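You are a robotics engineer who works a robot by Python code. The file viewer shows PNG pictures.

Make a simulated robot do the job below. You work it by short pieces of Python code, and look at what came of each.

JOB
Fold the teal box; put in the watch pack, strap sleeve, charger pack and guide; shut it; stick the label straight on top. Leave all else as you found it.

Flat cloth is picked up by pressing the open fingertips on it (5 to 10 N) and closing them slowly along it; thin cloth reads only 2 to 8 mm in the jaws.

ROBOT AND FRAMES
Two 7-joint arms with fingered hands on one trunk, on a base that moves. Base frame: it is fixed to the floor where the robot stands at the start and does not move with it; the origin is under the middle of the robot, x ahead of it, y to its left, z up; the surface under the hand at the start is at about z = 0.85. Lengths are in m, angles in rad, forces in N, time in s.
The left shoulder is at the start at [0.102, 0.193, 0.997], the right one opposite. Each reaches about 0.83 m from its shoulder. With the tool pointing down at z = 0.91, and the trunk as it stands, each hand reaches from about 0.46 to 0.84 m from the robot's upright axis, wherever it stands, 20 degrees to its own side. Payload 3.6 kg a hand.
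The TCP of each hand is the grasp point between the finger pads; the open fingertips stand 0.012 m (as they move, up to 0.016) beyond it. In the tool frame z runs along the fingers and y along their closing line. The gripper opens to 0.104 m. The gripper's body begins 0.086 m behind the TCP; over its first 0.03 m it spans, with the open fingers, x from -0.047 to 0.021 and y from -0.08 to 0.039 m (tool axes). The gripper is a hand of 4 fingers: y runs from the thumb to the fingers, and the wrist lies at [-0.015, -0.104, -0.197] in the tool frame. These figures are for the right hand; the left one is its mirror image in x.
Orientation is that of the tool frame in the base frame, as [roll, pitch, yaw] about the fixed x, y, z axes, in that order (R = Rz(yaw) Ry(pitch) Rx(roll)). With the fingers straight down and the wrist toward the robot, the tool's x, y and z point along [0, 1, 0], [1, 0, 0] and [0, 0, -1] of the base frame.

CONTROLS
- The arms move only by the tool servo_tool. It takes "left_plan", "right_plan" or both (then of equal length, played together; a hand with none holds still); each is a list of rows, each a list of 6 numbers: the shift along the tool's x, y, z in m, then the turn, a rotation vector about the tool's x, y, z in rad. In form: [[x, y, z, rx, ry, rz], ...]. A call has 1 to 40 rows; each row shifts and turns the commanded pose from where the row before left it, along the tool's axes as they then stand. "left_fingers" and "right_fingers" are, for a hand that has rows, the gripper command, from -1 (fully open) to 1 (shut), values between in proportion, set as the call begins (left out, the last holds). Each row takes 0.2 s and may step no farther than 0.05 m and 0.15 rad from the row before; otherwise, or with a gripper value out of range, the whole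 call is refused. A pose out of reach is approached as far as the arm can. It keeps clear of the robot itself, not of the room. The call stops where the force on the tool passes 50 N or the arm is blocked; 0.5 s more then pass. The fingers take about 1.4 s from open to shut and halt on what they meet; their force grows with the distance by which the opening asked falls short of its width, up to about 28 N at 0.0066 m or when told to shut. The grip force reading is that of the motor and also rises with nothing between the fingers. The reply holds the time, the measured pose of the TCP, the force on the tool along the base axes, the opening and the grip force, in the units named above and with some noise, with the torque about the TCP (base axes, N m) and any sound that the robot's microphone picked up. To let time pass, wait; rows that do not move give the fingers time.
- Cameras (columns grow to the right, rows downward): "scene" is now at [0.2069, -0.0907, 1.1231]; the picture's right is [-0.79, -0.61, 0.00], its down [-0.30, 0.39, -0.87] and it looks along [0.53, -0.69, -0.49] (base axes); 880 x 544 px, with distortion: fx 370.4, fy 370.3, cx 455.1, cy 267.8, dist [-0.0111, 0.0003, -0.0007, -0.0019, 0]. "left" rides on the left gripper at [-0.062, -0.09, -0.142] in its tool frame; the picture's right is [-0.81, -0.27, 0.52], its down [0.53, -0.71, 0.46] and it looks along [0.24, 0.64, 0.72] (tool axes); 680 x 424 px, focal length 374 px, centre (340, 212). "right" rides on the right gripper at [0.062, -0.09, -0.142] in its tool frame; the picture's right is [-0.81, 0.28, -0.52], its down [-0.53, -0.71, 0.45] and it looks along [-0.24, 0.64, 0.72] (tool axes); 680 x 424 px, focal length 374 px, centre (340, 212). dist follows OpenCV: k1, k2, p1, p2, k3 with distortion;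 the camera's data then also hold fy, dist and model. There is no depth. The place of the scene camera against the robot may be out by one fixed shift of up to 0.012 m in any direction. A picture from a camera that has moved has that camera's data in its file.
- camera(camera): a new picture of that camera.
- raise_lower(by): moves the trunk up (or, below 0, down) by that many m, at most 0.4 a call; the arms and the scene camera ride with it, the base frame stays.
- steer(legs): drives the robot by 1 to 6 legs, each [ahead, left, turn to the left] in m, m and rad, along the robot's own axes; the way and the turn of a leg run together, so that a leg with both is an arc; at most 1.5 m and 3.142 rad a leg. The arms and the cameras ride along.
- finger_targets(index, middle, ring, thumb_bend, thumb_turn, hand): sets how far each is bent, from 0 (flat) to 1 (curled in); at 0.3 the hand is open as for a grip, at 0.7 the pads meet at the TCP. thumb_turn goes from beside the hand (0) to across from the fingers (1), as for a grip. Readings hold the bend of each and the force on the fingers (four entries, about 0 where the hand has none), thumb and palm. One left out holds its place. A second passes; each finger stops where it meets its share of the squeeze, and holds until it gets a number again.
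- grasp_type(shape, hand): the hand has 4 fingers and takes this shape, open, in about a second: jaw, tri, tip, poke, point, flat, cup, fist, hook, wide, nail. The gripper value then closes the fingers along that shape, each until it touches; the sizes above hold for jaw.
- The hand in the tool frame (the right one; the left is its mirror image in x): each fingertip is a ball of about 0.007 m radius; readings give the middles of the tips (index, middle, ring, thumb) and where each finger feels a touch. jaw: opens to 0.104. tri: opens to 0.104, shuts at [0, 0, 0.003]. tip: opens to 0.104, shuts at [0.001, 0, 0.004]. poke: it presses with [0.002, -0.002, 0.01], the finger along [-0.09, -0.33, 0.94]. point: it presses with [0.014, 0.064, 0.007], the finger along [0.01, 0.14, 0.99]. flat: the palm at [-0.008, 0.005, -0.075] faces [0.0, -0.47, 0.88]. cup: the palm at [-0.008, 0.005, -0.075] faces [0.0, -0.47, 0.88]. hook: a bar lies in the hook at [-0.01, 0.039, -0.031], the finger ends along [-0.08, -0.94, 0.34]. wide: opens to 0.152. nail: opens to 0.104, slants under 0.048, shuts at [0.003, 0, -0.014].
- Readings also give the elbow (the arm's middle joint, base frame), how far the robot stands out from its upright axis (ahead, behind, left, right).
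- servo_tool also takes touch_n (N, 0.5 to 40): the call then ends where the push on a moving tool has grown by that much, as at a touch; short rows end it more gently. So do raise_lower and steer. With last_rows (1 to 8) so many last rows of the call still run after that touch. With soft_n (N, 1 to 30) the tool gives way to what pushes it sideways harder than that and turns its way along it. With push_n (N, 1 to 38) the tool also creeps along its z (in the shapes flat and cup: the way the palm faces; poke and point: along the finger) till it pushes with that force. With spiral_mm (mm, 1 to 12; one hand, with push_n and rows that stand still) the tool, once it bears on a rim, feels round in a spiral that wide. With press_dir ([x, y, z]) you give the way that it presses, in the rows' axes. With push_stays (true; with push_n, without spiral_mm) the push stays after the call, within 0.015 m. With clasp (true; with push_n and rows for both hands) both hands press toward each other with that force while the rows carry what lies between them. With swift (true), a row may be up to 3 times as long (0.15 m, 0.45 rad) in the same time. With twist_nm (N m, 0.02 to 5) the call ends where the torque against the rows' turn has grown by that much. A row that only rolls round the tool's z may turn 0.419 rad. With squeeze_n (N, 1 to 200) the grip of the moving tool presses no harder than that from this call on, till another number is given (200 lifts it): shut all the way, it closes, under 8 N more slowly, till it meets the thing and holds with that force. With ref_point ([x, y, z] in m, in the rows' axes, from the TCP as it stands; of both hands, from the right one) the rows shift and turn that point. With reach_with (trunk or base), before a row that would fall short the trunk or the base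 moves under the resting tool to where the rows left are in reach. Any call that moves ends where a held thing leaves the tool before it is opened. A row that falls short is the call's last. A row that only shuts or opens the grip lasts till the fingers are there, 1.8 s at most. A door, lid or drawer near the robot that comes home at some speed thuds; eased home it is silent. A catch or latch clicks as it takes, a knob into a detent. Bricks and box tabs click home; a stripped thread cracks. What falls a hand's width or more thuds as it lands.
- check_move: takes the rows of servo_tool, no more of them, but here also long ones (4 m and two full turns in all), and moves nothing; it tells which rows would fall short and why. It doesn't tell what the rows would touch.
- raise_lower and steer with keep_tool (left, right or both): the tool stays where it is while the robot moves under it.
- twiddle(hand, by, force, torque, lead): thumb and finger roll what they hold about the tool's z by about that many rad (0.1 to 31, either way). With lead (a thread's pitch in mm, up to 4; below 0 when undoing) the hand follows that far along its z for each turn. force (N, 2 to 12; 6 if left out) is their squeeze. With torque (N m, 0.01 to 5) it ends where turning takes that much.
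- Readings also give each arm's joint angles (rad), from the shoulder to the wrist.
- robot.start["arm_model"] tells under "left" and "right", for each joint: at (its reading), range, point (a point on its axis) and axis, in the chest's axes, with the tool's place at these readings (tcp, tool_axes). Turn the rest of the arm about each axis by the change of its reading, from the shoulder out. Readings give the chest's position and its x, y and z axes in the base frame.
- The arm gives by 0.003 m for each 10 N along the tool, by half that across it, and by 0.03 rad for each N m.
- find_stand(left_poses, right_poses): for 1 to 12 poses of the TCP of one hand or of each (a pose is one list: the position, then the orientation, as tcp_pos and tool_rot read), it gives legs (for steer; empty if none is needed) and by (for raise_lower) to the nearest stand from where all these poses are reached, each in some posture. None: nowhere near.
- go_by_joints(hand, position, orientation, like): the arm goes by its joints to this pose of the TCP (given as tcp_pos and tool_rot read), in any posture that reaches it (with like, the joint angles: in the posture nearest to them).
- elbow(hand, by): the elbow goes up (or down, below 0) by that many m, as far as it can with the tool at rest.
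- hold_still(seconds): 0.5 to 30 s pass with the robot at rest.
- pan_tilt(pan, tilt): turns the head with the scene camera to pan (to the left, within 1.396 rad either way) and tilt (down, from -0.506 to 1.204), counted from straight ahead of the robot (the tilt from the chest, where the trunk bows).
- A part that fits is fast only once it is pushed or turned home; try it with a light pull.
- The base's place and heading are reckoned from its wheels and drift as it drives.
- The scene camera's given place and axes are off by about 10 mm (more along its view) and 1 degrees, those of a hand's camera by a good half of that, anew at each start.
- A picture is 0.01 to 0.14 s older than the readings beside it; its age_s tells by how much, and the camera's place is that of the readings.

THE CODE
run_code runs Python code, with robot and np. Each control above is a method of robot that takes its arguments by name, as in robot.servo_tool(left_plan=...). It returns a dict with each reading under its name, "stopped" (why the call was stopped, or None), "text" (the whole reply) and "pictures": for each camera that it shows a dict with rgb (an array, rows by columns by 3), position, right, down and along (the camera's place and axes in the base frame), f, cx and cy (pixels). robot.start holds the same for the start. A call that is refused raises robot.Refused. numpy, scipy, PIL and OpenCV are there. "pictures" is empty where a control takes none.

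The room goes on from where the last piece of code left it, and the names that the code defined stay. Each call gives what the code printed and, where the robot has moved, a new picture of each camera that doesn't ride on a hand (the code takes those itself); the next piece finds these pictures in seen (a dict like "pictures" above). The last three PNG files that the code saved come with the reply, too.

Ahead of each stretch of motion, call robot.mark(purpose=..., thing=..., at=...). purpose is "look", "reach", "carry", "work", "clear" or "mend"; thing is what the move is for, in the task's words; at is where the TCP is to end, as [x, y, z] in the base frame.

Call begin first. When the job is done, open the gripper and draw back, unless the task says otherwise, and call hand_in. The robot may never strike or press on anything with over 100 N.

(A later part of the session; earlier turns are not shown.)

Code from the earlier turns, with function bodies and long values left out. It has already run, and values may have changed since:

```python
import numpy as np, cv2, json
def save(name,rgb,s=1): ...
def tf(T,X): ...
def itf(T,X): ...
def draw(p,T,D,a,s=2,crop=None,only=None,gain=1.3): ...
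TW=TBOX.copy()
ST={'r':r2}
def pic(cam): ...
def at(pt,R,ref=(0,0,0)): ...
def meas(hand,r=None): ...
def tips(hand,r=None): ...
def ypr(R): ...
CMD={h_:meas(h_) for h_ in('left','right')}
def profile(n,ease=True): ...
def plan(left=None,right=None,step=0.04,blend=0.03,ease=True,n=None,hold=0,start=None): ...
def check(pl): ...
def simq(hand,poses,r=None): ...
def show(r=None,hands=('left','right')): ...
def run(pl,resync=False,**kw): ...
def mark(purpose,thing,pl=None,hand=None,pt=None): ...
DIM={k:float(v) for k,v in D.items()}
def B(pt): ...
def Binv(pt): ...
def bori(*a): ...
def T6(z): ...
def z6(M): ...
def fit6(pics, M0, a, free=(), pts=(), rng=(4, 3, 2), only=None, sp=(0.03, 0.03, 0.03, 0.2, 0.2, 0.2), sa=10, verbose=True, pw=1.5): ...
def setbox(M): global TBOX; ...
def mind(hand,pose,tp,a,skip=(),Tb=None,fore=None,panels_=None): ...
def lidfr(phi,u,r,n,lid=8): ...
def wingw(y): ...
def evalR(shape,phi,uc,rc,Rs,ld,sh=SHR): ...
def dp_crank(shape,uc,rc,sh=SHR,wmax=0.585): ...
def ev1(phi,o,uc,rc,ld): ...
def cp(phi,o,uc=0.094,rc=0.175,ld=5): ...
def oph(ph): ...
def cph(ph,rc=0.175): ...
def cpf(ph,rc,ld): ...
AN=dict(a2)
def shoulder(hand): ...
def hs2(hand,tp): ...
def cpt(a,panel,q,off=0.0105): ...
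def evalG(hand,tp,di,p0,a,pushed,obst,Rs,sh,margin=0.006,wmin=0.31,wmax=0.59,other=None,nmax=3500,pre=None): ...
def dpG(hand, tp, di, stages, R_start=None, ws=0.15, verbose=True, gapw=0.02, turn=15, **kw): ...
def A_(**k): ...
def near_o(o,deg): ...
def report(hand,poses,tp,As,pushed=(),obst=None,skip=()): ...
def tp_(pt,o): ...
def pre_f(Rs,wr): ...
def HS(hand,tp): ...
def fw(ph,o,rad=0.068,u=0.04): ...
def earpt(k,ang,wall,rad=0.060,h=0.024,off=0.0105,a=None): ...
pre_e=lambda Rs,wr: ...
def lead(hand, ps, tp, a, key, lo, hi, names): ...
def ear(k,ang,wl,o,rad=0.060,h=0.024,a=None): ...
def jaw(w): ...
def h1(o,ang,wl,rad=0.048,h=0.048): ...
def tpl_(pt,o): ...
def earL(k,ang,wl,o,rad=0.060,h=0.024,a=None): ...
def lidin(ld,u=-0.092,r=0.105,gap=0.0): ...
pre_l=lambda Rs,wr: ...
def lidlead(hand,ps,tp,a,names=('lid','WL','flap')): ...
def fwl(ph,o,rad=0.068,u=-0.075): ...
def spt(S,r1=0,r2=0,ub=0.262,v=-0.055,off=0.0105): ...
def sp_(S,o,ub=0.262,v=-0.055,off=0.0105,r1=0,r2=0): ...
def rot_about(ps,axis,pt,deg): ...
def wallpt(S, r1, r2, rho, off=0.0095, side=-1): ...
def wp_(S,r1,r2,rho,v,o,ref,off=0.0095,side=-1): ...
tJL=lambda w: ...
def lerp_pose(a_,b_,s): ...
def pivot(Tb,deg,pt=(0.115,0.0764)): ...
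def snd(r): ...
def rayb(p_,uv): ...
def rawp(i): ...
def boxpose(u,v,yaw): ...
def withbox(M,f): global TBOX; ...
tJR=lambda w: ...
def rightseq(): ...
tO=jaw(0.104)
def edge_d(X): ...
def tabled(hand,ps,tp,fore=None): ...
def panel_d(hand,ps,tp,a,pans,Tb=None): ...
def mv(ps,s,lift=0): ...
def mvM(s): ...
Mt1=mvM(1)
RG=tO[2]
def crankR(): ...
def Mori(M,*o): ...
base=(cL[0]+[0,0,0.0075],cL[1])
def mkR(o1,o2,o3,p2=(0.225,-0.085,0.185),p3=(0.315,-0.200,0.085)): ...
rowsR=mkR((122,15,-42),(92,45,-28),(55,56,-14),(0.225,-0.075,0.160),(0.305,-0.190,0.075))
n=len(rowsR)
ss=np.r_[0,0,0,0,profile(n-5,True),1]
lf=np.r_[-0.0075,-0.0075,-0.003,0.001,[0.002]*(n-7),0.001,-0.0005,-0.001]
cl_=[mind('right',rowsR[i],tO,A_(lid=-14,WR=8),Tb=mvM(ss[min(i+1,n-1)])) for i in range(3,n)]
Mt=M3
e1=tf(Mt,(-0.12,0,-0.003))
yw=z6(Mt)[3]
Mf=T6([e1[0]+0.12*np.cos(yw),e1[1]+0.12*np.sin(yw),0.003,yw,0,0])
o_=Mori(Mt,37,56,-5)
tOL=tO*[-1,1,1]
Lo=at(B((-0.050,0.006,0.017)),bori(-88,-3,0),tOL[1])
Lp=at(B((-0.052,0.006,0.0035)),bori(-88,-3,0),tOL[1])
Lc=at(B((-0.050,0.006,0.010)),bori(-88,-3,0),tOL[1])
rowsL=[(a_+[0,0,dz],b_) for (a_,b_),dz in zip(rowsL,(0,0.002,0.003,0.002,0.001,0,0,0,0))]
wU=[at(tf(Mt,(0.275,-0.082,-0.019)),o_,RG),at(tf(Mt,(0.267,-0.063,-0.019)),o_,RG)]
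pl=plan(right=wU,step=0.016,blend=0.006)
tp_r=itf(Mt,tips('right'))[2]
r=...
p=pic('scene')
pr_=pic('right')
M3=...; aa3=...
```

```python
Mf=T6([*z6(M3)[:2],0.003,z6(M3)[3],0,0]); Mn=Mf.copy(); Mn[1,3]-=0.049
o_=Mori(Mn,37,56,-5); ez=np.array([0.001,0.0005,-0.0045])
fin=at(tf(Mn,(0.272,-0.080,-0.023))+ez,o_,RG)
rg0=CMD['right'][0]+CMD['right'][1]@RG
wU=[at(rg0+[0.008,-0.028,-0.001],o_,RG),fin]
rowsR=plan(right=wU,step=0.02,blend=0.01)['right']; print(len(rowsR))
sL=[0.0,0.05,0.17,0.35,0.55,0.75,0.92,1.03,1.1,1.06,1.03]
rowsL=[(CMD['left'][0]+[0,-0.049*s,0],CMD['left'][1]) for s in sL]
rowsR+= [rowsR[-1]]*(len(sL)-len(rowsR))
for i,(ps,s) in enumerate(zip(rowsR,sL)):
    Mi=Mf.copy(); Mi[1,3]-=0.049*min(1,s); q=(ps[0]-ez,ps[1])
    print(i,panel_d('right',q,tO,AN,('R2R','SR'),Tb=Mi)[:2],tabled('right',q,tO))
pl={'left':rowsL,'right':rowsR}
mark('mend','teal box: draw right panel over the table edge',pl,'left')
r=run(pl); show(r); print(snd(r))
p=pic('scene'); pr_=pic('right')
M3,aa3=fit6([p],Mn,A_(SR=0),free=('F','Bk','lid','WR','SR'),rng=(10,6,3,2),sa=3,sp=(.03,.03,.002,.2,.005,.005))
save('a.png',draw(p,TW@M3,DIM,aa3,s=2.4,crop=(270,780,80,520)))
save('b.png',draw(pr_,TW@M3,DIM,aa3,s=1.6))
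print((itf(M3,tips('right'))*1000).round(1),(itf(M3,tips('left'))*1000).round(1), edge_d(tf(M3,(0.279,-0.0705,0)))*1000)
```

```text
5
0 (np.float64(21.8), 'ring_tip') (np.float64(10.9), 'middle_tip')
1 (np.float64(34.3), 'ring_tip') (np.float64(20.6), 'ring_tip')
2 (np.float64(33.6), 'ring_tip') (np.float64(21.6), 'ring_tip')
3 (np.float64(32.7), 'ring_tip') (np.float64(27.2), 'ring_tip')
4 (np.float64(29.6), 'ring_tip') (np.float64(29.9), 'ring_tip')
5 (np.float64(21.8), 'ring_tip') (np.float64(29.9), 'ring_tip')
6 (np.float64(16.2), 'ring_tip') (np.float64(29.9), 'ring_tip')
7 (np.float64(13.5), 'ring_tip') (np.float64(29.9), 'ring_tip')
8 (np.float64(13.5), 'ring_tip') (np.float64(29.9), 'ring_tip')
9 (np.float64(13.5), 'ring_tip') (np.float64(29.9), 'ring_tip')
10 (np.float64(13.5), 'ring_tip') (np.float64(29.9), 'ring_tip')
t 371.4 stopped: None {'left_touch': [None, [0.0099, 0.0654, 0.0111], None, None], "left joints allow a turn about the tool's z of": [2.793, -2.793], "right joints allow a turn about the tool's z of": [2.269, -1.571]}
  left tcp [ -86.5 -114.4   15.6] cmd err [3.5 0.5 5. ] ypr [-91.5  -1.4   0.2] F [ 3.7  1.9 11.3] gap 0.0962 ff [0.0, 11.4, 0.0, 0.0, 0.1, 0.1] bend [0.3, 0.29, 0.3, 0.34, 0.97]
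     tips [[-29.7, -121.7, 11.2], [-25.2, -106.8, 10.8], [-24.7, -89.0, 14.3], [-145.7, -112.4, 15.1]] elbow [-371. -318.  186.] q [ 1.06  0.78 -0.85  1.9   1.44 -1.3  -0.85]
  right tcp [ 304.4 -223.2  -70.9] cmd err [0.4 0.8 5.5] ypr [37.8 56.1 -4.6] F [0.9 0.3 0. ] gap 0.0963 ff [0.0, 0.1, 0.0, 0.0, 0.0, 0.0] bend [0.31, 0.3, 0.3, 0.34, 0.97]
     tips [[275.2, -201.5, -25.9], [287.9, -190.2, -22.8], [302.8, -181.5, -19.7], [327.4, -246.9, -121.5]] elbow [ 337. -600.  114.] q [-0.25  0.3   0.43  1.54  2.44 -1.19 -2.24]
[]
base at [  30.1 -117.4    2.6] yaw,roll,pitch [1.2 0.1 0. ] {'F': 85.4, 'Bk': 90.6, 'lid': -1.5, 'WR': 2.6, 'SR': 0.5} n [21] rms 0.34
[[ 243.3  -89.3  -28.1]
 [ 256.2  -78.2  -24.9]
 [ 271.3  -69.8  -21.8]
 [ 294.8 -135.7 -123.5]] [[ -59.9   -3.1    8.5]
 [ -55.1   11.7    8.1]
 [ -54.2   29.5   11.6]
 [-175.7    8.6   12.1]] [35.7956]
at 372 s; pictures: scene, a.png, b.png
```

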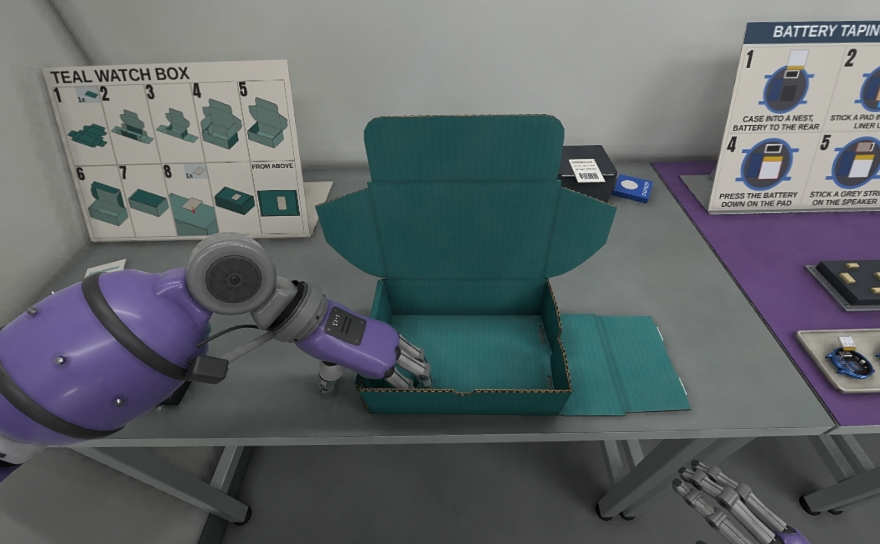

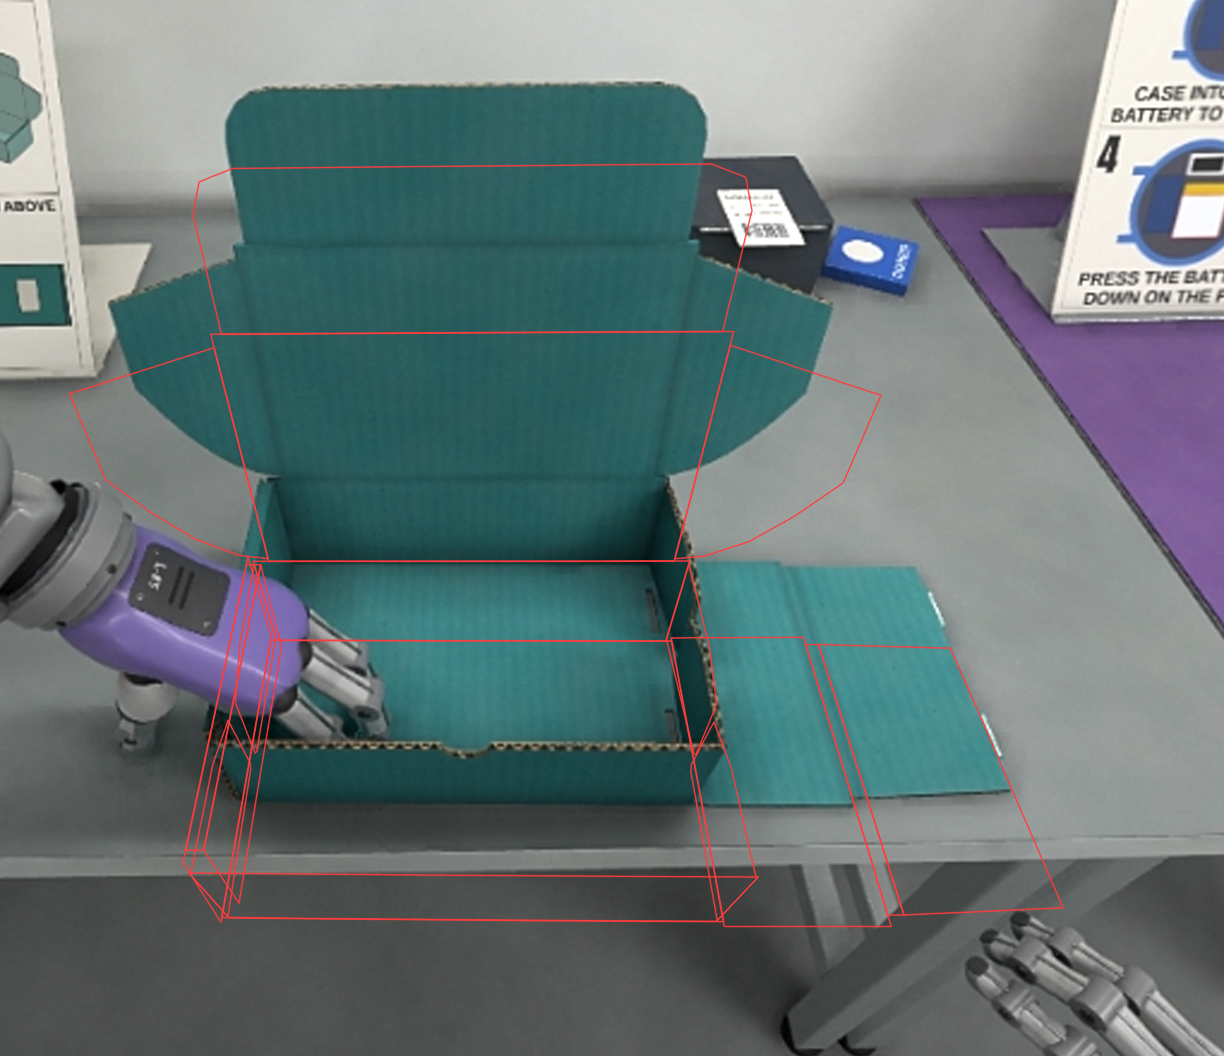

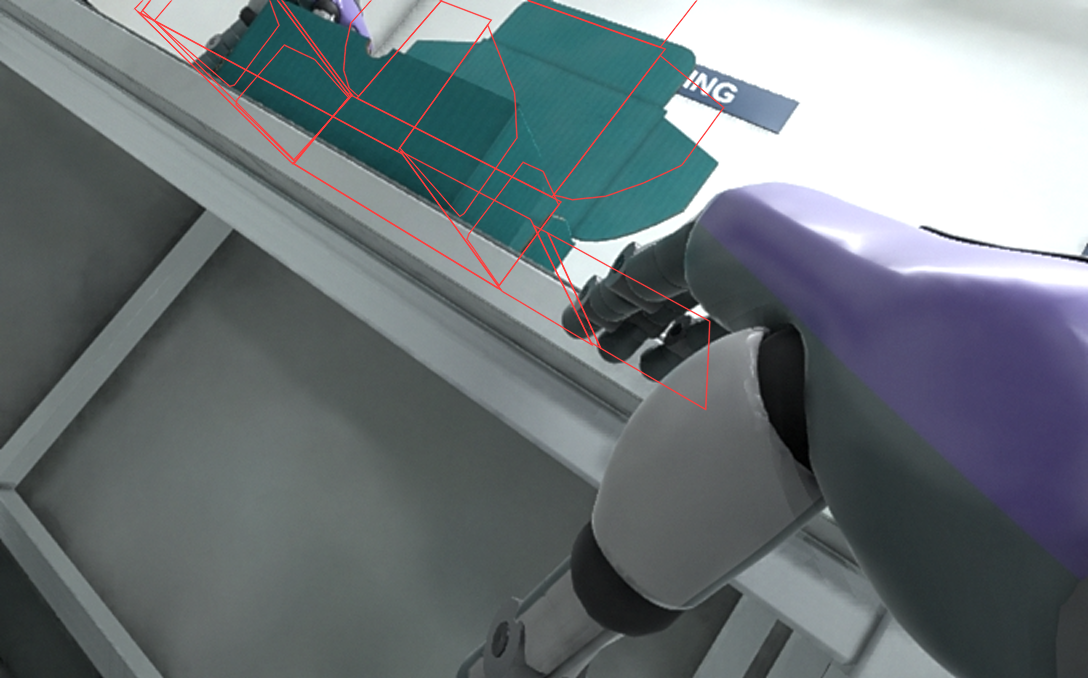

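```python
M3,aa3=fit6([p],Mf,A_(SR=0),free=('F','Bk','lid','WR','SR'),rng=(6,3,2),sa=3,sp=(.03,.03,.002,.2,.005,.005))
Mf=T6([*z6(M3)[:2],0.003,z6(M3)[3],0,0]); setbox(Mf); Tb_=Mf
print((Binv(tips('left'))*1000).round(1))
g1=at(B((-0.1150,-0.012,0.056)),bori(-94,9,0))
w=[(meas('left')[0]+[-0.002,0.008,0.012],CMD['left'][1]),(g1[0]+[0,-0.008,-0.004],g1[1]),g1]
pl=plan(left=w,step=0.022,blend=0.01,hold=4); print(len(pl['left']))
mark('mend','teal box: grip left wall',pl,'left')
r=run(pl,left_fingers=1,squeeze_n=200); show(r); print(snd(r))
p=pic('scene')
M3,aa3=fit6([p],Mf,A_(SR=0),free=('F','Bk','lid','WR','SR'),rng=(10,6,3,2),sa=3,sp=(.03,.03,.03,.2,.2,.2))
save('a.png',draw(p,TW@M3,DIM,aa3,s=2.4,crop=(270,780,80,520)))
print((itf(M3,tips('right'))*1000).round(1),(itf(M3,tips('left'))*1000).round(1), edge_d(tf(M3,(0.279,-0.0705,0)))*1000)
```

```text
base at [ 27.4 -58.2   1.6] yaw,roll,pitch [ 0.6 -0.3  0. ] {'F': 81.7, 'Bk': 89.7, 'lid': -2.9, 'WR': 2.6, 'SR': 0.8} n [110] rms 0.49
[[ -57.8  -62.9   11.2]
 [ -53.2  -48.    10.8]
 [ -52.4  -30.2   14.3]
 [-173.6  -52.3   15.1]]
10
t 375.1 stopped: None {'left_mean force': [0.06, 0.13, -0.02], 'right_mean force': [-0.16, -0.13, -0.03], "left joints allow a turn about the tool's z of": [2.443, -2.269]}
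  left tcp [-87.3 -73.8  55.1] cmd err [ 0.2 -2.3 -0.9] ypr [-93.7   8.7  -0.3] F [ 0.  -0.7 -0.3] gap 0.0323 ff [0.1, 0.0, 0.0, 0.0, 0.0, 0.0] bend [0.61, 0.58, 0.58, 0.56, 1.0]
     tips [[-67.9, -82.0, 53.5], [-63.4, -64.4, 54.4], [-62.0, -47.9, 58.7], [-111.5, -71.9, 47.4]] elbow [-364. -295.  196.] q [ 1.14  0.73 -0.78  1.7   1.67 -1.34 -1.04]
  right tcp [ 304.  -222.9  -70.8] cmd err [-0.   1.1  5.6] ypr [37.8 56.1 -4.6] F [-0.8 -0.1 -0.7] gap 0.0963 ff [0.0, 0.0, 0.0, 0.0, 0.0, 0.0] bend [0.31, 0.3, 0.3, 0.34, 0.97]
     tips [[274.7, -201.2, -25.8], [287.5, -189.9, -22.7], [302.4, -181.2, -19.6], [327.0, -246.5, -121.4]] elbow [ 338. -598.  120.] q [-0.25  0.3   0.43  1.53  2.44 -1.19 -2.24]
[]
base at [ 27.5 -58.2   0.9] yaw,roll,pitch [ 0.6 -0.4  0.5] {'F': 84.5, 'Bk': 89.2, 'lid': -2.7, 'WR': 2.4, 'SR': 0.8} n [94] rms 0.47
[[ 245.6 -145.8  -27.1]
 [ 258.4 -134.6  -24.2]
 [ 273.5 -126.1  -21.2]
 [ 296.7 -192.5 -122.6]] [[ -95.3  -22.5   53.4]
 [ -90.6   -4.8   54.1]
 [ -89.    11.6   58.3]
 [-138.9  -12.    47.6]] [-20.6545]
at 376 s; pictures: scene, a.png
```

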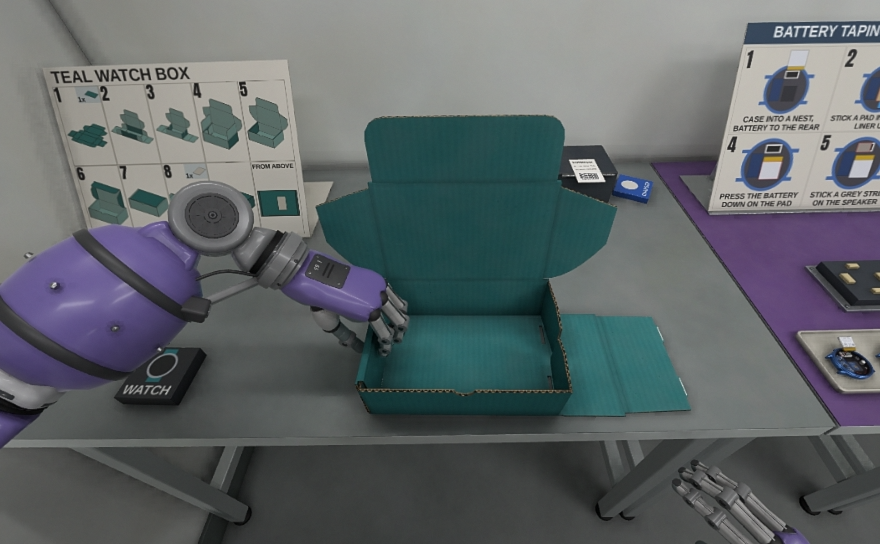

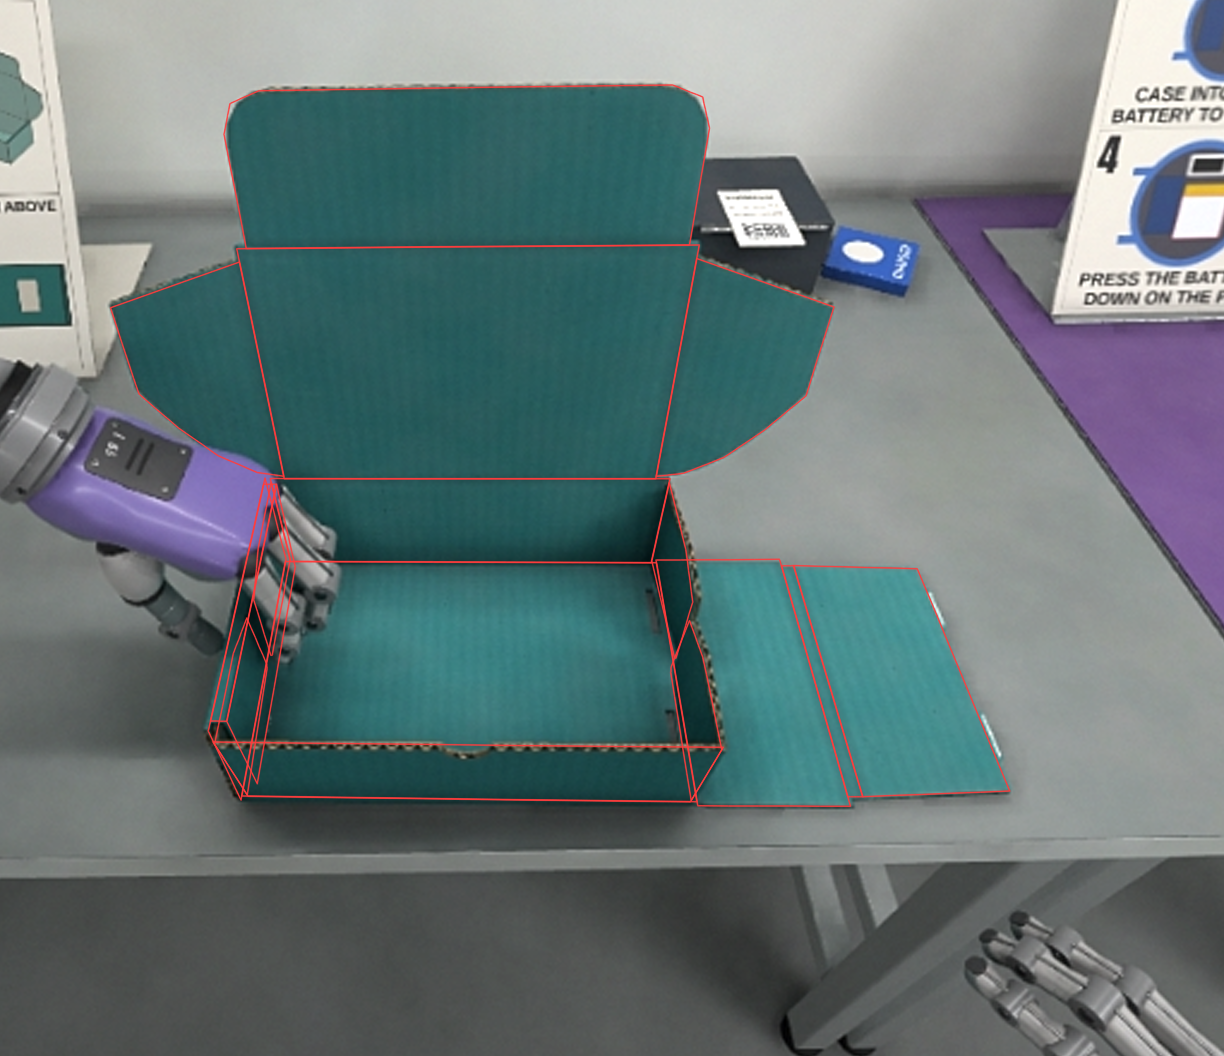

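```python
r=run({'left':[CMD['left']]*3},left_fingers=1); show(r,('left',)); print(r['left_grip_force'])
p=pic('scene')
M3,aa3=fit6([p],Mf,A_(SR=0),free=('F','Bk','lid','WR','SR'),rng=(10,6,3,2),sa=3,sp=(.03,.03,.03,.2,.2,.2))
print((itf(M3,tips('left'))*1000).round(1), edge_d(tf(M3,(0.279,-0.0705,0)))*1000, tf(M3,(0.279,-0.0705,0))*1000)
```

```text
t 378.4 stopped: None {'left_mean force': [-0.56, -0.16, 0.34], 'left_touch': [[-0.0068, 0.004, 0.0024], [0.0087, 0.0004, 0.0029], [0.0257, -0.0011, -0.0015], [-0.0013, -0.0069, 0.0029]], 'right_mean force': [0.31, -0.06, -0.19], "left joints allow a turn about the tool's z of": [2.443, -2.269]}
  left tcp [-87.3 -73.7  54.8] cmd err [ 0.2 -2.2 -1.2] ypr [-93.8   8.7  -0.4] F [0.  0.2 0.3] gap 0.0042 ff [17.1, 6.6, 2.2, 0.1, 25.9, 0.1] bend [0.7, 0.7, 0.71, 0.66, 1.0]
     tips [[-79.8, -80.3, 52.5], [-79.9, -64.2, 52.6], [-81.0, -46.6, 54.7], [-97.8, -74.2, 51.8]] elbow [-364. -295.  196.] q [ 1.14  0.73 -0.78  1.7   1.67 -1.34 -1.04]
28.6
base at [ 24.2 -46.    0.9] yaw,roll,pitch [ 6.8 -0.3  0.4] {'F': 82.4, 'Bk': 89.2, 'lid': -2.7, 'WR': 3.2, 'SR': 0.7} n [104] rms 0.48
[[-107.1  -21.4   52.3]
 [-105.3   -5.4   52.3]
 [-104.3   12.2   54.2]
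 [-124.2  -13.2   51.6]] [-63.1208] [309.5404 -83.1951   1.841 ]
at 379 s; pictures: scene
```

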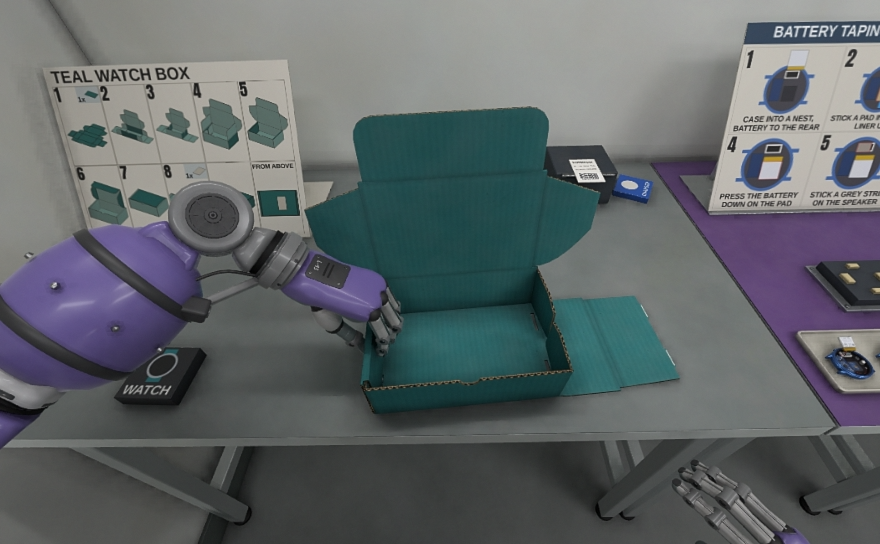

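```python
Mf0=T6([*z6(M3)[:2],0.003,z6(M3)[3],0,0]); Mf=boxpose(0.021,-0.062,-3)
def tilt(M,deg):
    e_=tf(M,(-0.1195,0,-0.003)); p_,R=rot_about((M[:3,3],M[:3,:3]),M[:3,1],e_,-deg); T_=np.eye(4); T_[:3,:3]=R; T_[:3,3]=p_; return T_
def P2M(ps): T_=np.eye(4); T_[:3,:3]=ps[1]; T_[:3,3]=ps[0]; return T_
def M2P(T_): return (T_[:3,3].copy(),T_[:3,:3].copy())
G=np.linalg.inv(Mf0)@P2M(CMD['left'])
Mt1=tilt(Mf,6); print(z6(Mt1)*[1e3,1e3,1e3,57.3,57.3,57.3])
n=8; ss=profile(n,True)
rowsL=[]
for i,s in enumerate(ss):
    Mi=P2M(lerp_pose(M2P(Mf0),M2P(Mf),s)); Mi=tilt(Mi,6*min(1,(i+1)/4)); ps=M2P(Mi@G); rowsL.append((ps[0]+[0,0,0.0015 if i<n-2 else -0.0005],ps[1]))
ez=np.array([0.0005,-0.0005,-0.005])
pre=at(tf(Mt1,(0.279,-0.092,-0.019))+ez,Mori(Mt1,37,56,-5),RG)
rowsR=plan(right=[(lerp_pose(CMD['right'],pre,0.6)[0]+[0,-0.004,0.004],pre[1]),pre],n=n,blend=0.01)['right']
print([tabled('right',(ps[0]-ez,ps[1]),tO)[0] for ps in rowsR])
pl={'left':rowsL,'right':rowsR}
mark('carry','teal box: square it and tip it up',pl,'left')
r=run(pl); show(r); print(snd(r))
p=pic('scene'); pr_=pic('right')
M3,aa3=fit6([p],Mt1,A_(SR=0),free=('F','Bk','lid','WR','SR'),rng=(12,8,5,3,2),sa=3,sp=(.03,.03,.03,.2,.2,.2))
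save('a.png',draw(p,TW@M3,DIM,aa3,s=2.4,crop=(270,780,80,520)))
save('b.png',draw(pr_,TW@M3,DIM,aa3,s=1.6))
print((itf(M3,tips('right'))*1000).round(1),(itf(M3,tips('left'))*1000).round(1), edge_d(tf(M3,(0.279,-0.0705,0)))*1000, tf(M3,(0.279,-0.0705,0))*1000)
```

```text
[ 20.0331 -61.9493  15.4747  -3.0002  -6.0004  -0.    ]
[np.float64(28.6), np.float64(27.7), np.float64(26.4), np.float64(25.4), np.float64(25.3), np.float64(24.9), np.float64(25.5), np.float64(26.0)]
t 381.6 stopped: None {'left_touch': [[-0.0076, 0.0045, 0.0032], [0.0116, 0.0017, 0.0022], [0.0264, 0.0002, -0.0016], [0.0005, -0.0073, 0.0031]], "left joints allow a turn about the tool's z of": [2.094, -3.665], "right joints allow a turn about the tool's z of": [2.269, -4.712]}
  left tcp [-97.8 -70.2  55. ] cmd err [ 1.4 -2.3 -0.8] ypr [-103.3   14.5    0.5] F [ 0.1 -0.8 -0.2] gap 0.003 ff [18.1, 5.9, 4.4, 0.0, 28.3, 0.0] bend [0.7, 0.7, 0.71, 0.66, 1.0]
     tips [[-90.9, -79.0, 53.7], [-88.2, -60.4, 52.1], [-86.6, -43.7, 56.8], [-107.8, -67.7, 50.6]] elbow [-353. -286.  194.] q [ 1.16  0.69 -0.75  1.53  1.81 -1.47 -1.31]
  right tcp [ 296.2 -208.7  -27.1] cmd err [1.4 0.7 4.1] ypr [34.3 55.6 -4.9] F [ 1.2  0.3 -0.4] gap 0.0963 ff [0.0, 0.1, 0.1, 0.0, 0.1, 0.0] bend [0.31, 0.3, 0.3, 0.34, 0.97]
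     tips [[268.0, -185.1, 17.5], [281.3, -174.5, 20.7], [296.7, -166.8, 24.0], [318.1, -233.9, -77.4]] elbow [ 331. -622.  133.] q [-0.34  0.27  0.45  1.78  2.42 -1.01 -2.14]
[]
base at [ 17.7 -69.1   1.5] yaw,roll,pitch [-6.2 -0.7  0.5] {'F': 85.3, 'Bk': 89.0, 'lid': -2.3, 'WR': 2.4, 'SR': 0.8} n [95] rms 0.46
[[ 261.5  -88.2   13.7]
 [ 273.7  -76.3   16.6]
 [ 288.2  -66.9   19.6]
 [ 315.5 -132.2  -81.5]] [[-106.2  -21.1   53.7]
 [-105.5   -2.3   51.9]
 [-105.7   14.6   56.5]
 [-124.2  -11.7   50.7]] [21.9109] [ 287.4257 -169.2331    4.2092]
at 382 s; pictures: scene, a.png, b.png
```

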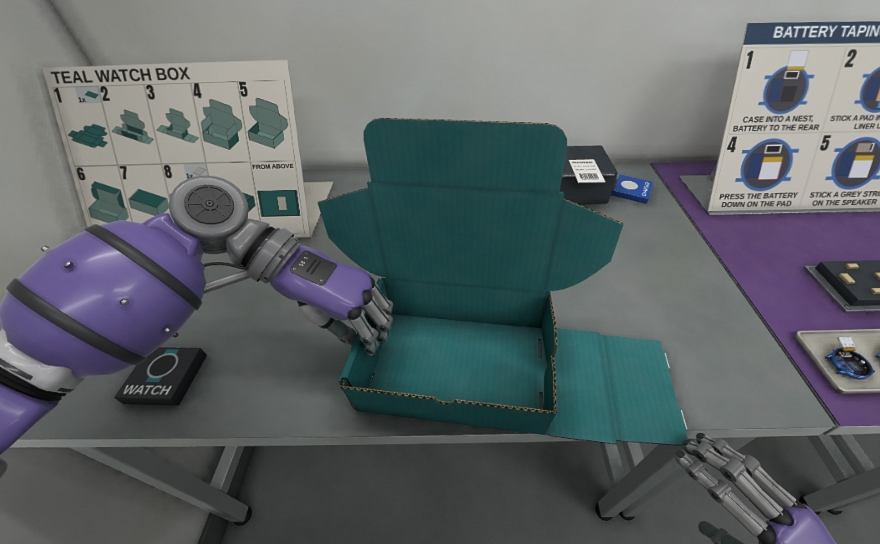

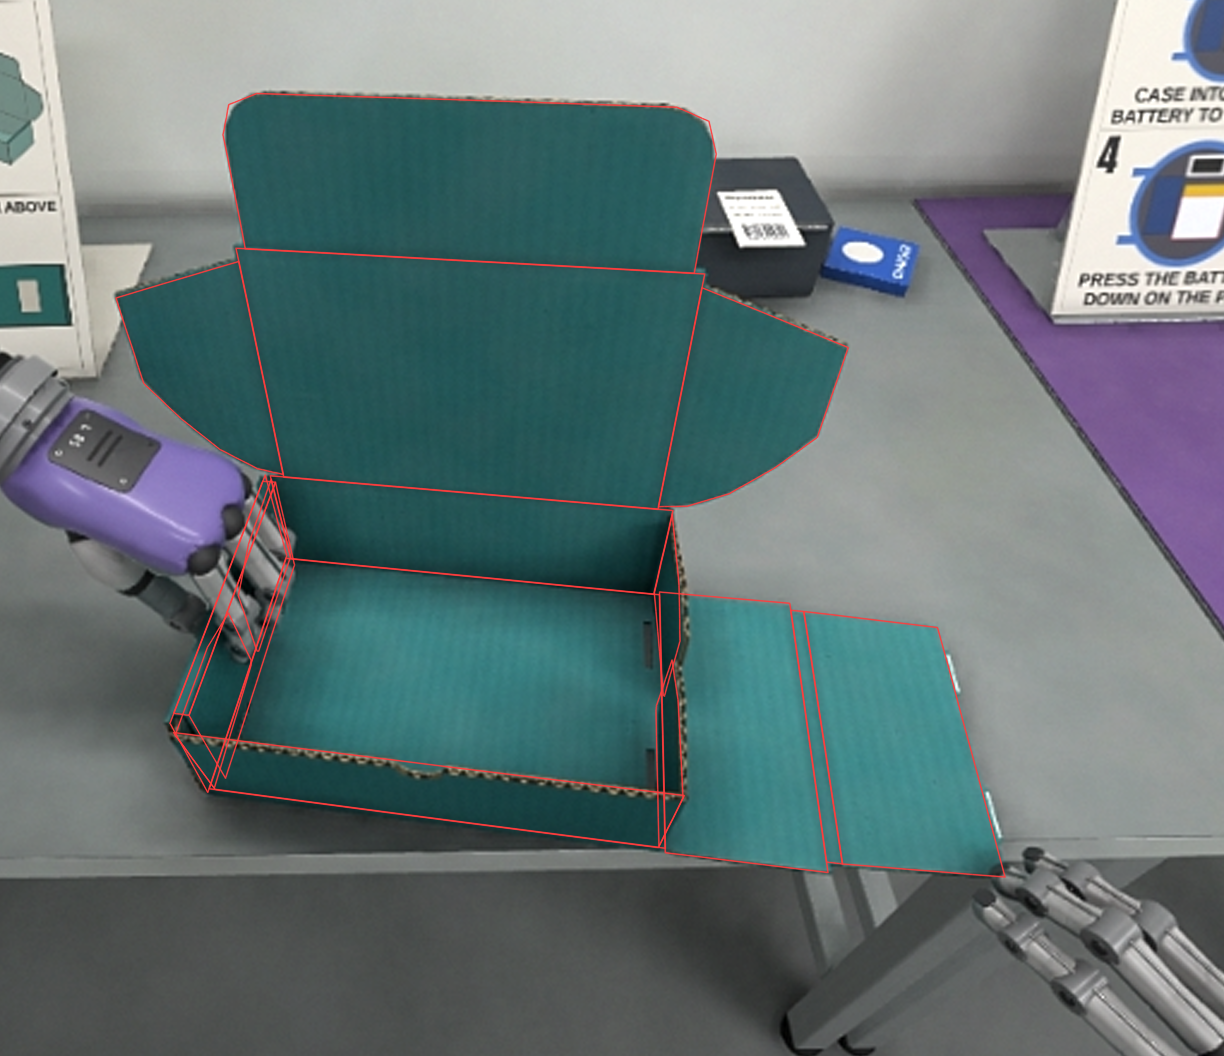

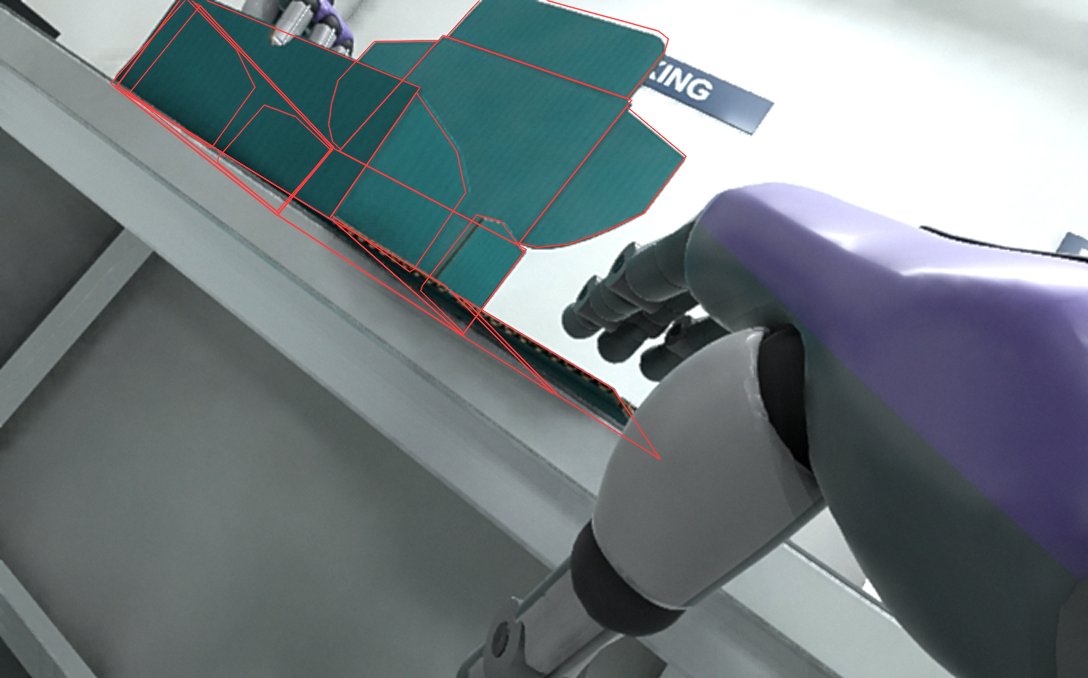

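```python
Mf=T6([*z6(M3)[:2],0.003,z6(M3)[3],0,0]); setbox(Mf); Tb_=Mf
AN.update(F=85,Bk=89.3,lid=-2.5,WR=2.5,SR=0,R1R=0,R2R=0)
o_=bori(40,56,-5); ez=np.array([-0.0008,-0.0005,-0.0045])
wU=[at(B((0.297,-0.088,0.014))+ez,o_,RG),at(B((0.290,-0.092,-0.020))+ez,o_,RG),at(B((0.269,-0.064,-0.017))+ez,o_,RG)]
rowsR=plan(right=wU,step=0.018,blend=0.008)['right']; n=len(rowsR)
print([(panel_d('right',(ps[0]-ez,ps[1]),tO,AN,('R2R','SR'))[0],tabled('right',(ps[0]-ez,ps[1]),tO)[0]) for ps in rowsR])
c0=CMD['left']; t1=(c0[0]+[0,0,-0.0085],c0[1]); pin=t1[0]+[0,0,0.004]; t2=rot_about(t1,Mf[:3,1],pin,6)
print(ypr(t2[1]))
rowsL=[lerp_pose(c0,t1,s) for s in (0.35,0.7,1)]+[lerp_pose(t1,t2,min(1,(i+1)/3)) for i in range(n-3)]
pl={'left':rowsL,'right':rowsR}
mark('reach','teal box: right side wall',pl,'right')
r=run(pl); show(r); print(snd(r))
p=pic('scene'); pr_=pic('right')
M3,aa3=fit6([p],Mf,A_(SR=0),free=('F','Bk','lid','WR','SR'),rng=(10,6,3,2),sa=3,sp=(.03,.03,.03,.2,.2,.2))
save('a.png',draw(p,TW@M3,DIM,aa3,s=2.4,crop=(270,780,80,520)))
save('b.png',draw(pr_,TW@M3,DIM,aa3,s=1.6))
print((itf(M3,tips('right'))*1000).round(1),(itf(M3,tips('left'))*1000).round(1), edge_d(tf(M3,(0.279,-0.0705,0)))*1000, tf(M3,(0.279,-0.0705,0))*1000)
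```

```text
[(np.float64(11.2), np.float64(27.6)), (np.float64(17.5), np.float64(35.3)), (np.float64(16.9), np.float64(35.7)), (np.float64(21.0), np.float64(36.9)), (np.float64(14.9), np.float64(26.2)), (np.float64(4.7), np.float64(12.6)), (np.float64(0.1), np.float64(6.5))]
[-103.2    9.     0.3]
t 385.3 stopped: None {'left_touch': [[-0.0063, 0.0038, 0.0026], [0.0108, 0.0025, 0.0025], [0.0269, -0.0002, -0.0013], [0.0, -0.0071, 0.003]], "left joints allow a turn about the tool's z of": [2.094, -2.443], "right joints allow a turn about the tool's z of": [2.269, -4.712]}
  left tcp [-99.4 -70.6  53.2] cmd err [ 0.3 -2.8  5.9] ypr [-103.6    9.1    0.2] F [ 2.3 -4.2 16.3] gap 0.0039 ff [19.9, 7.5, 5.0, 0.0, 29.9, 0.0] bend [0.7, 0.7, 0.71, 0.66, 1.0]
     tips [[-92.6, -78.5, 51.0], [-90.0, -60.8, 49.6], [-88.6, -46.0, 54.2], [-109.7, -68.0, 49.8]] elbow [-353. -282.  199.] q [ 1.19  0.68 -0.78  1.57  1.74 -1.48 -1.24]
  right tcp [ 279.1 -203.3  -69.6] cmd err [ 1.8 -0.7  3.8] ypr [34.2 55.7 -4.9] F [ 0.1 -0.4 -0.1] gap 0.0963 ff [0.1, 0.0, 0.1, 0.0, 0.0, 0.0] bend [0.31, 0.3, 0.3, 0.34, 0.97]
     tips [[250.9, -179.8, -24.9], [264.3, -169.3, -21.7], [279.7, -161.6, -18.4], [301.0, -228.5, -120.0]] elbow [ 321. -606.  111.] q [-0.25  0.24  0.38  1.63  2.4  -1.05 -2.24]
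[]
base at [ 17.5 -69.3   1.3] yaw,roll,pitch [-6.1 -0.3  0.4] {'F': 85.1, 'Bk': 89.0, 'lid': -2.1, 'WR': 2.1, 'SR': 0.9} n [96] rms 0.44
[[ 243.7  -85.1  -26.9]
 [ 255.9  -73.2  -23.9]
 [ 270.4  -63.8  -20.7]
 [ 298.2 -128.8 -122. ]] [[-108.2  -20.6   50.4]
 [-107.5   -2.7   48.9]
 [-107.7   12.2   53.3]
 [-126.3  -12.    49.2]] [21.9248] [ 287.3648 -169.2497    2.3318]
at 386 s; pictures: scene, a.png, b.png
```

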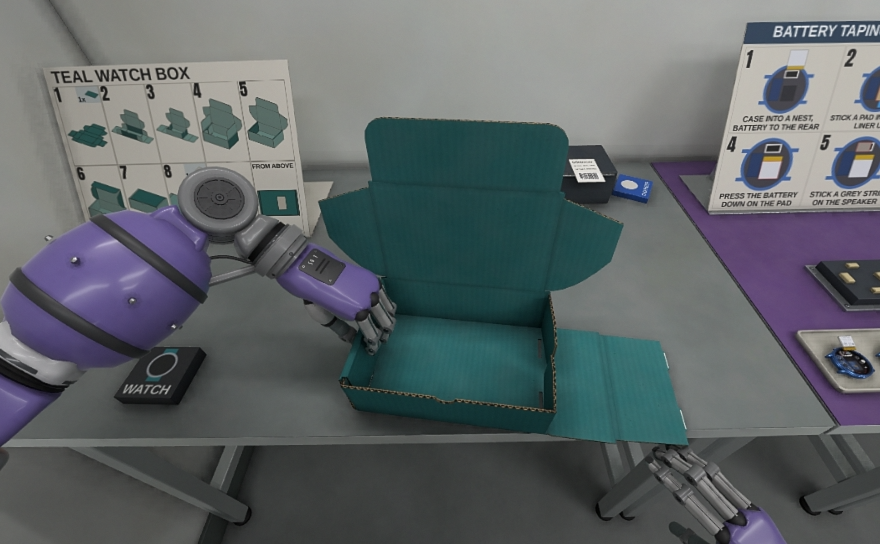

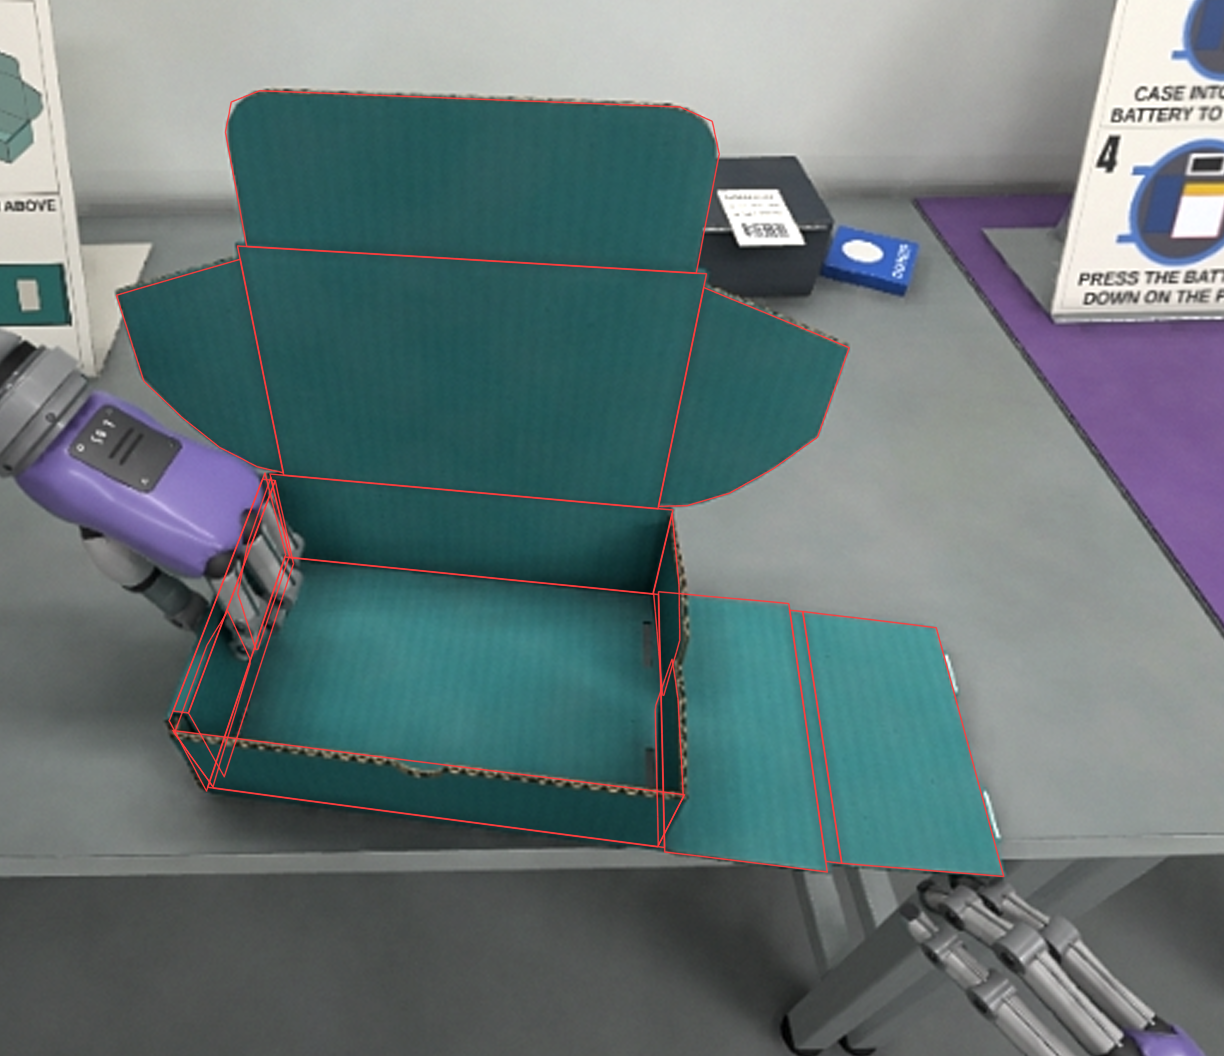

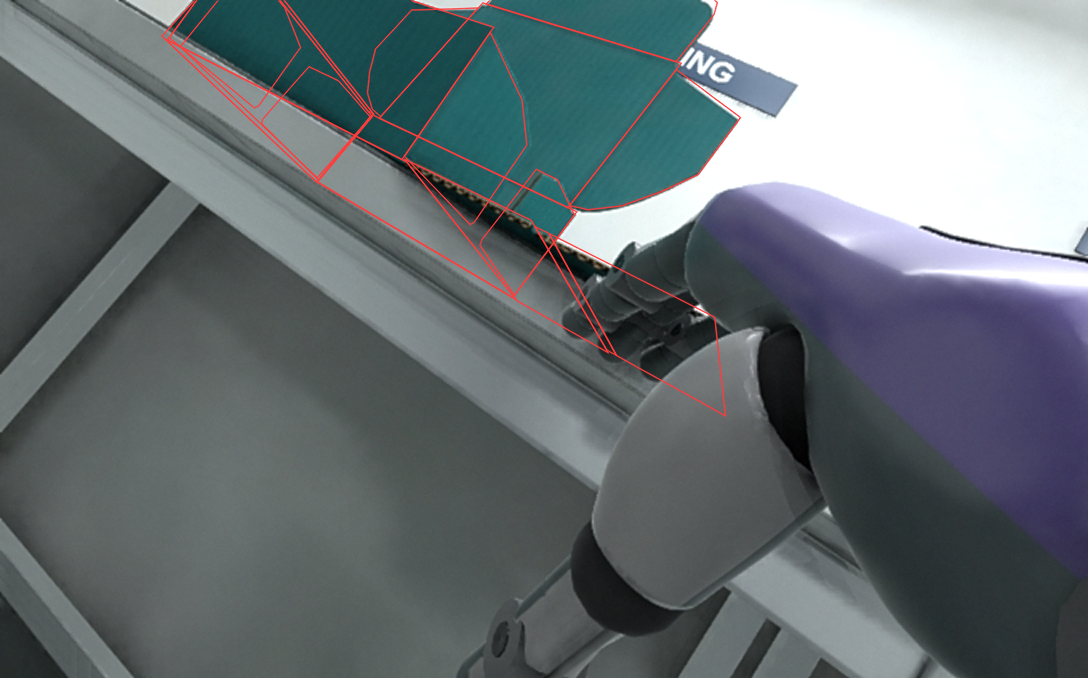

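```python
CMD['right']=(CMD['right'][0]+[0.001,0,0.004],CMD['right'][1])   # standing offset between command and measured pose
oR=crankR()
w0=[at(B((0.268,-0.062,-0.004)),bori(40,56,-5),RG),at(B((0.267,-0.059,0.013)),bori(39,56,-6),RG)]
print([tabled('right',ps,tO) for ps in w0])
pl=plan(right=w0+oR[:5],step=0.02,blend=0.01); print(min(tabled('right',ps,tO)[0] for ps in pl['right'])); check(pl)
mark('work','teal box: fold right side wall up',pl,'right')
r=run(pl); show(r); print(snd(r))
p=pic('scene'); pr_=pic('right')
M3,aa3=fit6([p],Mf,A_(SR=54,R1R=9,R2R=9),free=('F','Bk','lid','WR','SR','R1R','R2R'),rng=(10,6,3,2),sa=5,sp=(.03,.03,.03,.2,.2,.2))
save('a.png',draw(p,TW@M3,DIM,aa3,s=2.4,crop=(270,780,80,520)))
save('b.png',draw(pr_,TW@M3,DIM,aa3,s=1.6))
print((itf(M3,tips('right'))*1000).round(1),(itf(M3,tips('left'))*1000).round(1))
```

```text
13 (np.float64(-2.0), 'ring_tip', array([275., -67.,  41.])) (np.float64(36.9), 'index_tip') (np.float64(22.8), 'middle_tip') (np.float64(22.8), 'middle_tip') [-0.3  0.2  0.4  1.9  2.4 -0.9 -2.1] 0.0
       [[238.0, -73.0, 27.0], [251.0, -62.0, 29.0], [265.0, -55.0, 33.0], [292.0, -116.0, -70.0]]
22 (np.float64(-2.0), 'index_tip', array([233., -71.,  49.])) (np.float64(39.7), 'index_tip') (np.float64(46.1), 'middle_tip') (np.float64(46.1), 'middle_tip') [-0.3  0.3  0.4  1.9  2.4 -0.9 -2. ] 0.0
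       [[233.0, -71.0, 52.0], [245.0, -59.0, 53.0], [258.0, -50.0, 58.0], [293.0, -109.0, -44.0]]
33 (np.float64(-2.0), 'index_tip', array([224., -66.,  74.])) (np.float64(43.9), 'index_tip') (np.float64(47.2), 'thumb_tip') (np.float64(47.2), 'thumb_tip') [-0.3  0.5  0.4  2.   2.4 -0.9 -1.9] 0.0
       [[224.0, -66.0, 77.0], [234.0, -53.0, 78.0], [246.0, -42.0, 83.0], [290.0, -102.0, -15.0]]
44 (np.float64(-2.0), 'index_tip', array([210., -59.,  98.])) (np.float64(48.9), 'index_tip') (np.float64(34.0), 'thumb_tip') (np.float64(34.0), 'thumb_tip') [-0.3  0.7  0.4  2.   2.4 -0.9 -1.7] 0.0
       [[210.0, -59.0, 101.0], [218.0, -44.0, 101.0], [227.0, -31.0, 105.0], [283.0, -88.0, 12.0]]
56 (np.float64(-2.0), 'index_tip', array([188., -47., 118.])) (np.float64(52.5), 'index_tip') (np.float64(30.3), 'thumb_tip') (np.float64(30.3), 'thumb_tip') [-0.1  0.9  0.3  1.9  2.4 -1.  -1.6] 0.0
       [[188.0, -47.0, 121.0], [193.0, -31.0, 121.0], [200.0, -16.0, 125.0], [268.0, -65.0, 35.0]]
72 (np.float64(-2.0), 'index_tip', array([152., -28., 134.])) (np.float64(53.6), 'index_tip') (np.float64(44.7), 'thumb_tip') (np.float64(44.7), 'thumb_tip') [ 0.2  1.  -0.   1.8  2.4 -1.  -1.5] 0.0
       [[152.0, -28.0, 137.0], [154.0, -12.0, 137.0], [158.0, 4.0, 141.0], [235.0, -33.0, 52.0]]
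90 (np.float64(-2.0), 'index_tip', array([107., -15., 137.])) (np.float64(48.9), 'palm') (np.float64(47.7), 'thumb_tip') (np.float64(47.7), 'thumb_tip') [ 0.5  0.9 -0.2  1.8  2.3 -1.1 -1.5] 0.0
       [[107.0, -15.0, 140.0], [108.0, 2.0, 140.0], [110.0, 18.0, 144.0], [191.0, -12.0, 55.0]]
[(np.float64(34.2), 'middle_tip'), (np.float64(51.0), 'thumb_tip'), (np.float64(39.8), 'thumb_tip'), (np.float64(28.5), 'thumb_tip'), (np.float64(36.0), 'thumb_tip'), (np.float64(46.2), 'thumb_tip')]
[(np.float64(4.3), 'ring_tip'), (np.float64(8.1), 'ring_tip')]
3.5
right 16 every row is in reach | right fingertips at the last pose, as now bent (base frame): [[0.246, -0.298, 0.971], [0.245, -0.315, 0.971], [0.24, -0.331, 0.973], [0.164, -0.291, 0.886]]
t 392.1 stopped: None {'left_touch': [[-0.009, 0.0023, 0.003], [0.0111, -0.0011, 0.0024], [0.0261, -0.0028, -0.0008], [-0.0002, -0.0088, 0.0034]], 'right_touch': [[0.0094, 0.0626, 0.0083], None, None, None], "right joints allow a turn about the tool's z of": [1.571, -2.443]}
  left tcp [-101.6  -68.7   52.8] cmd err [-1.9 -0.9  5.5] ypr [-103.2    8.7    0.1] F [-5.6  1.1 15.3] gap 0.004 ff [19.5, 6.0, 2.1, 0.0, 31.1, 0.0] bend [0.71, 0.71, 0.71, 0.65, 1.0]
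     tips [[-97.7, -78.3, 50.8], [-94.9, -58.3, 51.4], [-92.5, -43.4, 54.0], [-113.6, -67.3, 47.4]] elbow [-353. -283.  196.] q [ 1.19  0.69 -0.78  1.57  1.73 -1.48 -1.24]
  right tcp [ 240.5 -146.6   79.9] cmd err [-1.2  0.8 -0.7] ypr [67.2 46.8  0.2] F [ 0.4 -0.2 -0.7] gap 0.0975 ff [1.2, 0.0, 0.0, 0.1, 0.0, 0.0] bend [0.32, 0.3, 0.3, 0.34, 0.97]
     tips [[200.7, -136.1, 118.7], [204.9, -119.6, 120.8], [213.8, -104.4, 123.6], [277.7, -162.9, 35.1]] elbow [ 472. -502.  186.] q [-0.09  0.89  0.25  1.93  2.4  -0.99 -1.61]
[]
base at [ 34.2 -56.6  -3.2] yaw,roll,pitch [4.7 3.4 6.5] {'F': 87.6, 'Bk': 81.6, 'lid': -3.8, 'WR': 2.5, 'SR': 49.2, 'R1R': 7.9, 'R2R': 8.2} n [45] rms 0.77
[[ 151.9  -77.4  140.9]
 [ 157.3  -61.1  141.5]
 [ 167.2  -46.4  143.2]
 [ 231.3 -119.1   66.1]] [[-136.2   -5.6   46.8]
 [-131.8   14.1   45.5]
 [-128.4   28.9   46.6]
 [-151.     6.1   41.2]]
at 392 s; pictures: scene, a.png, b.png
```

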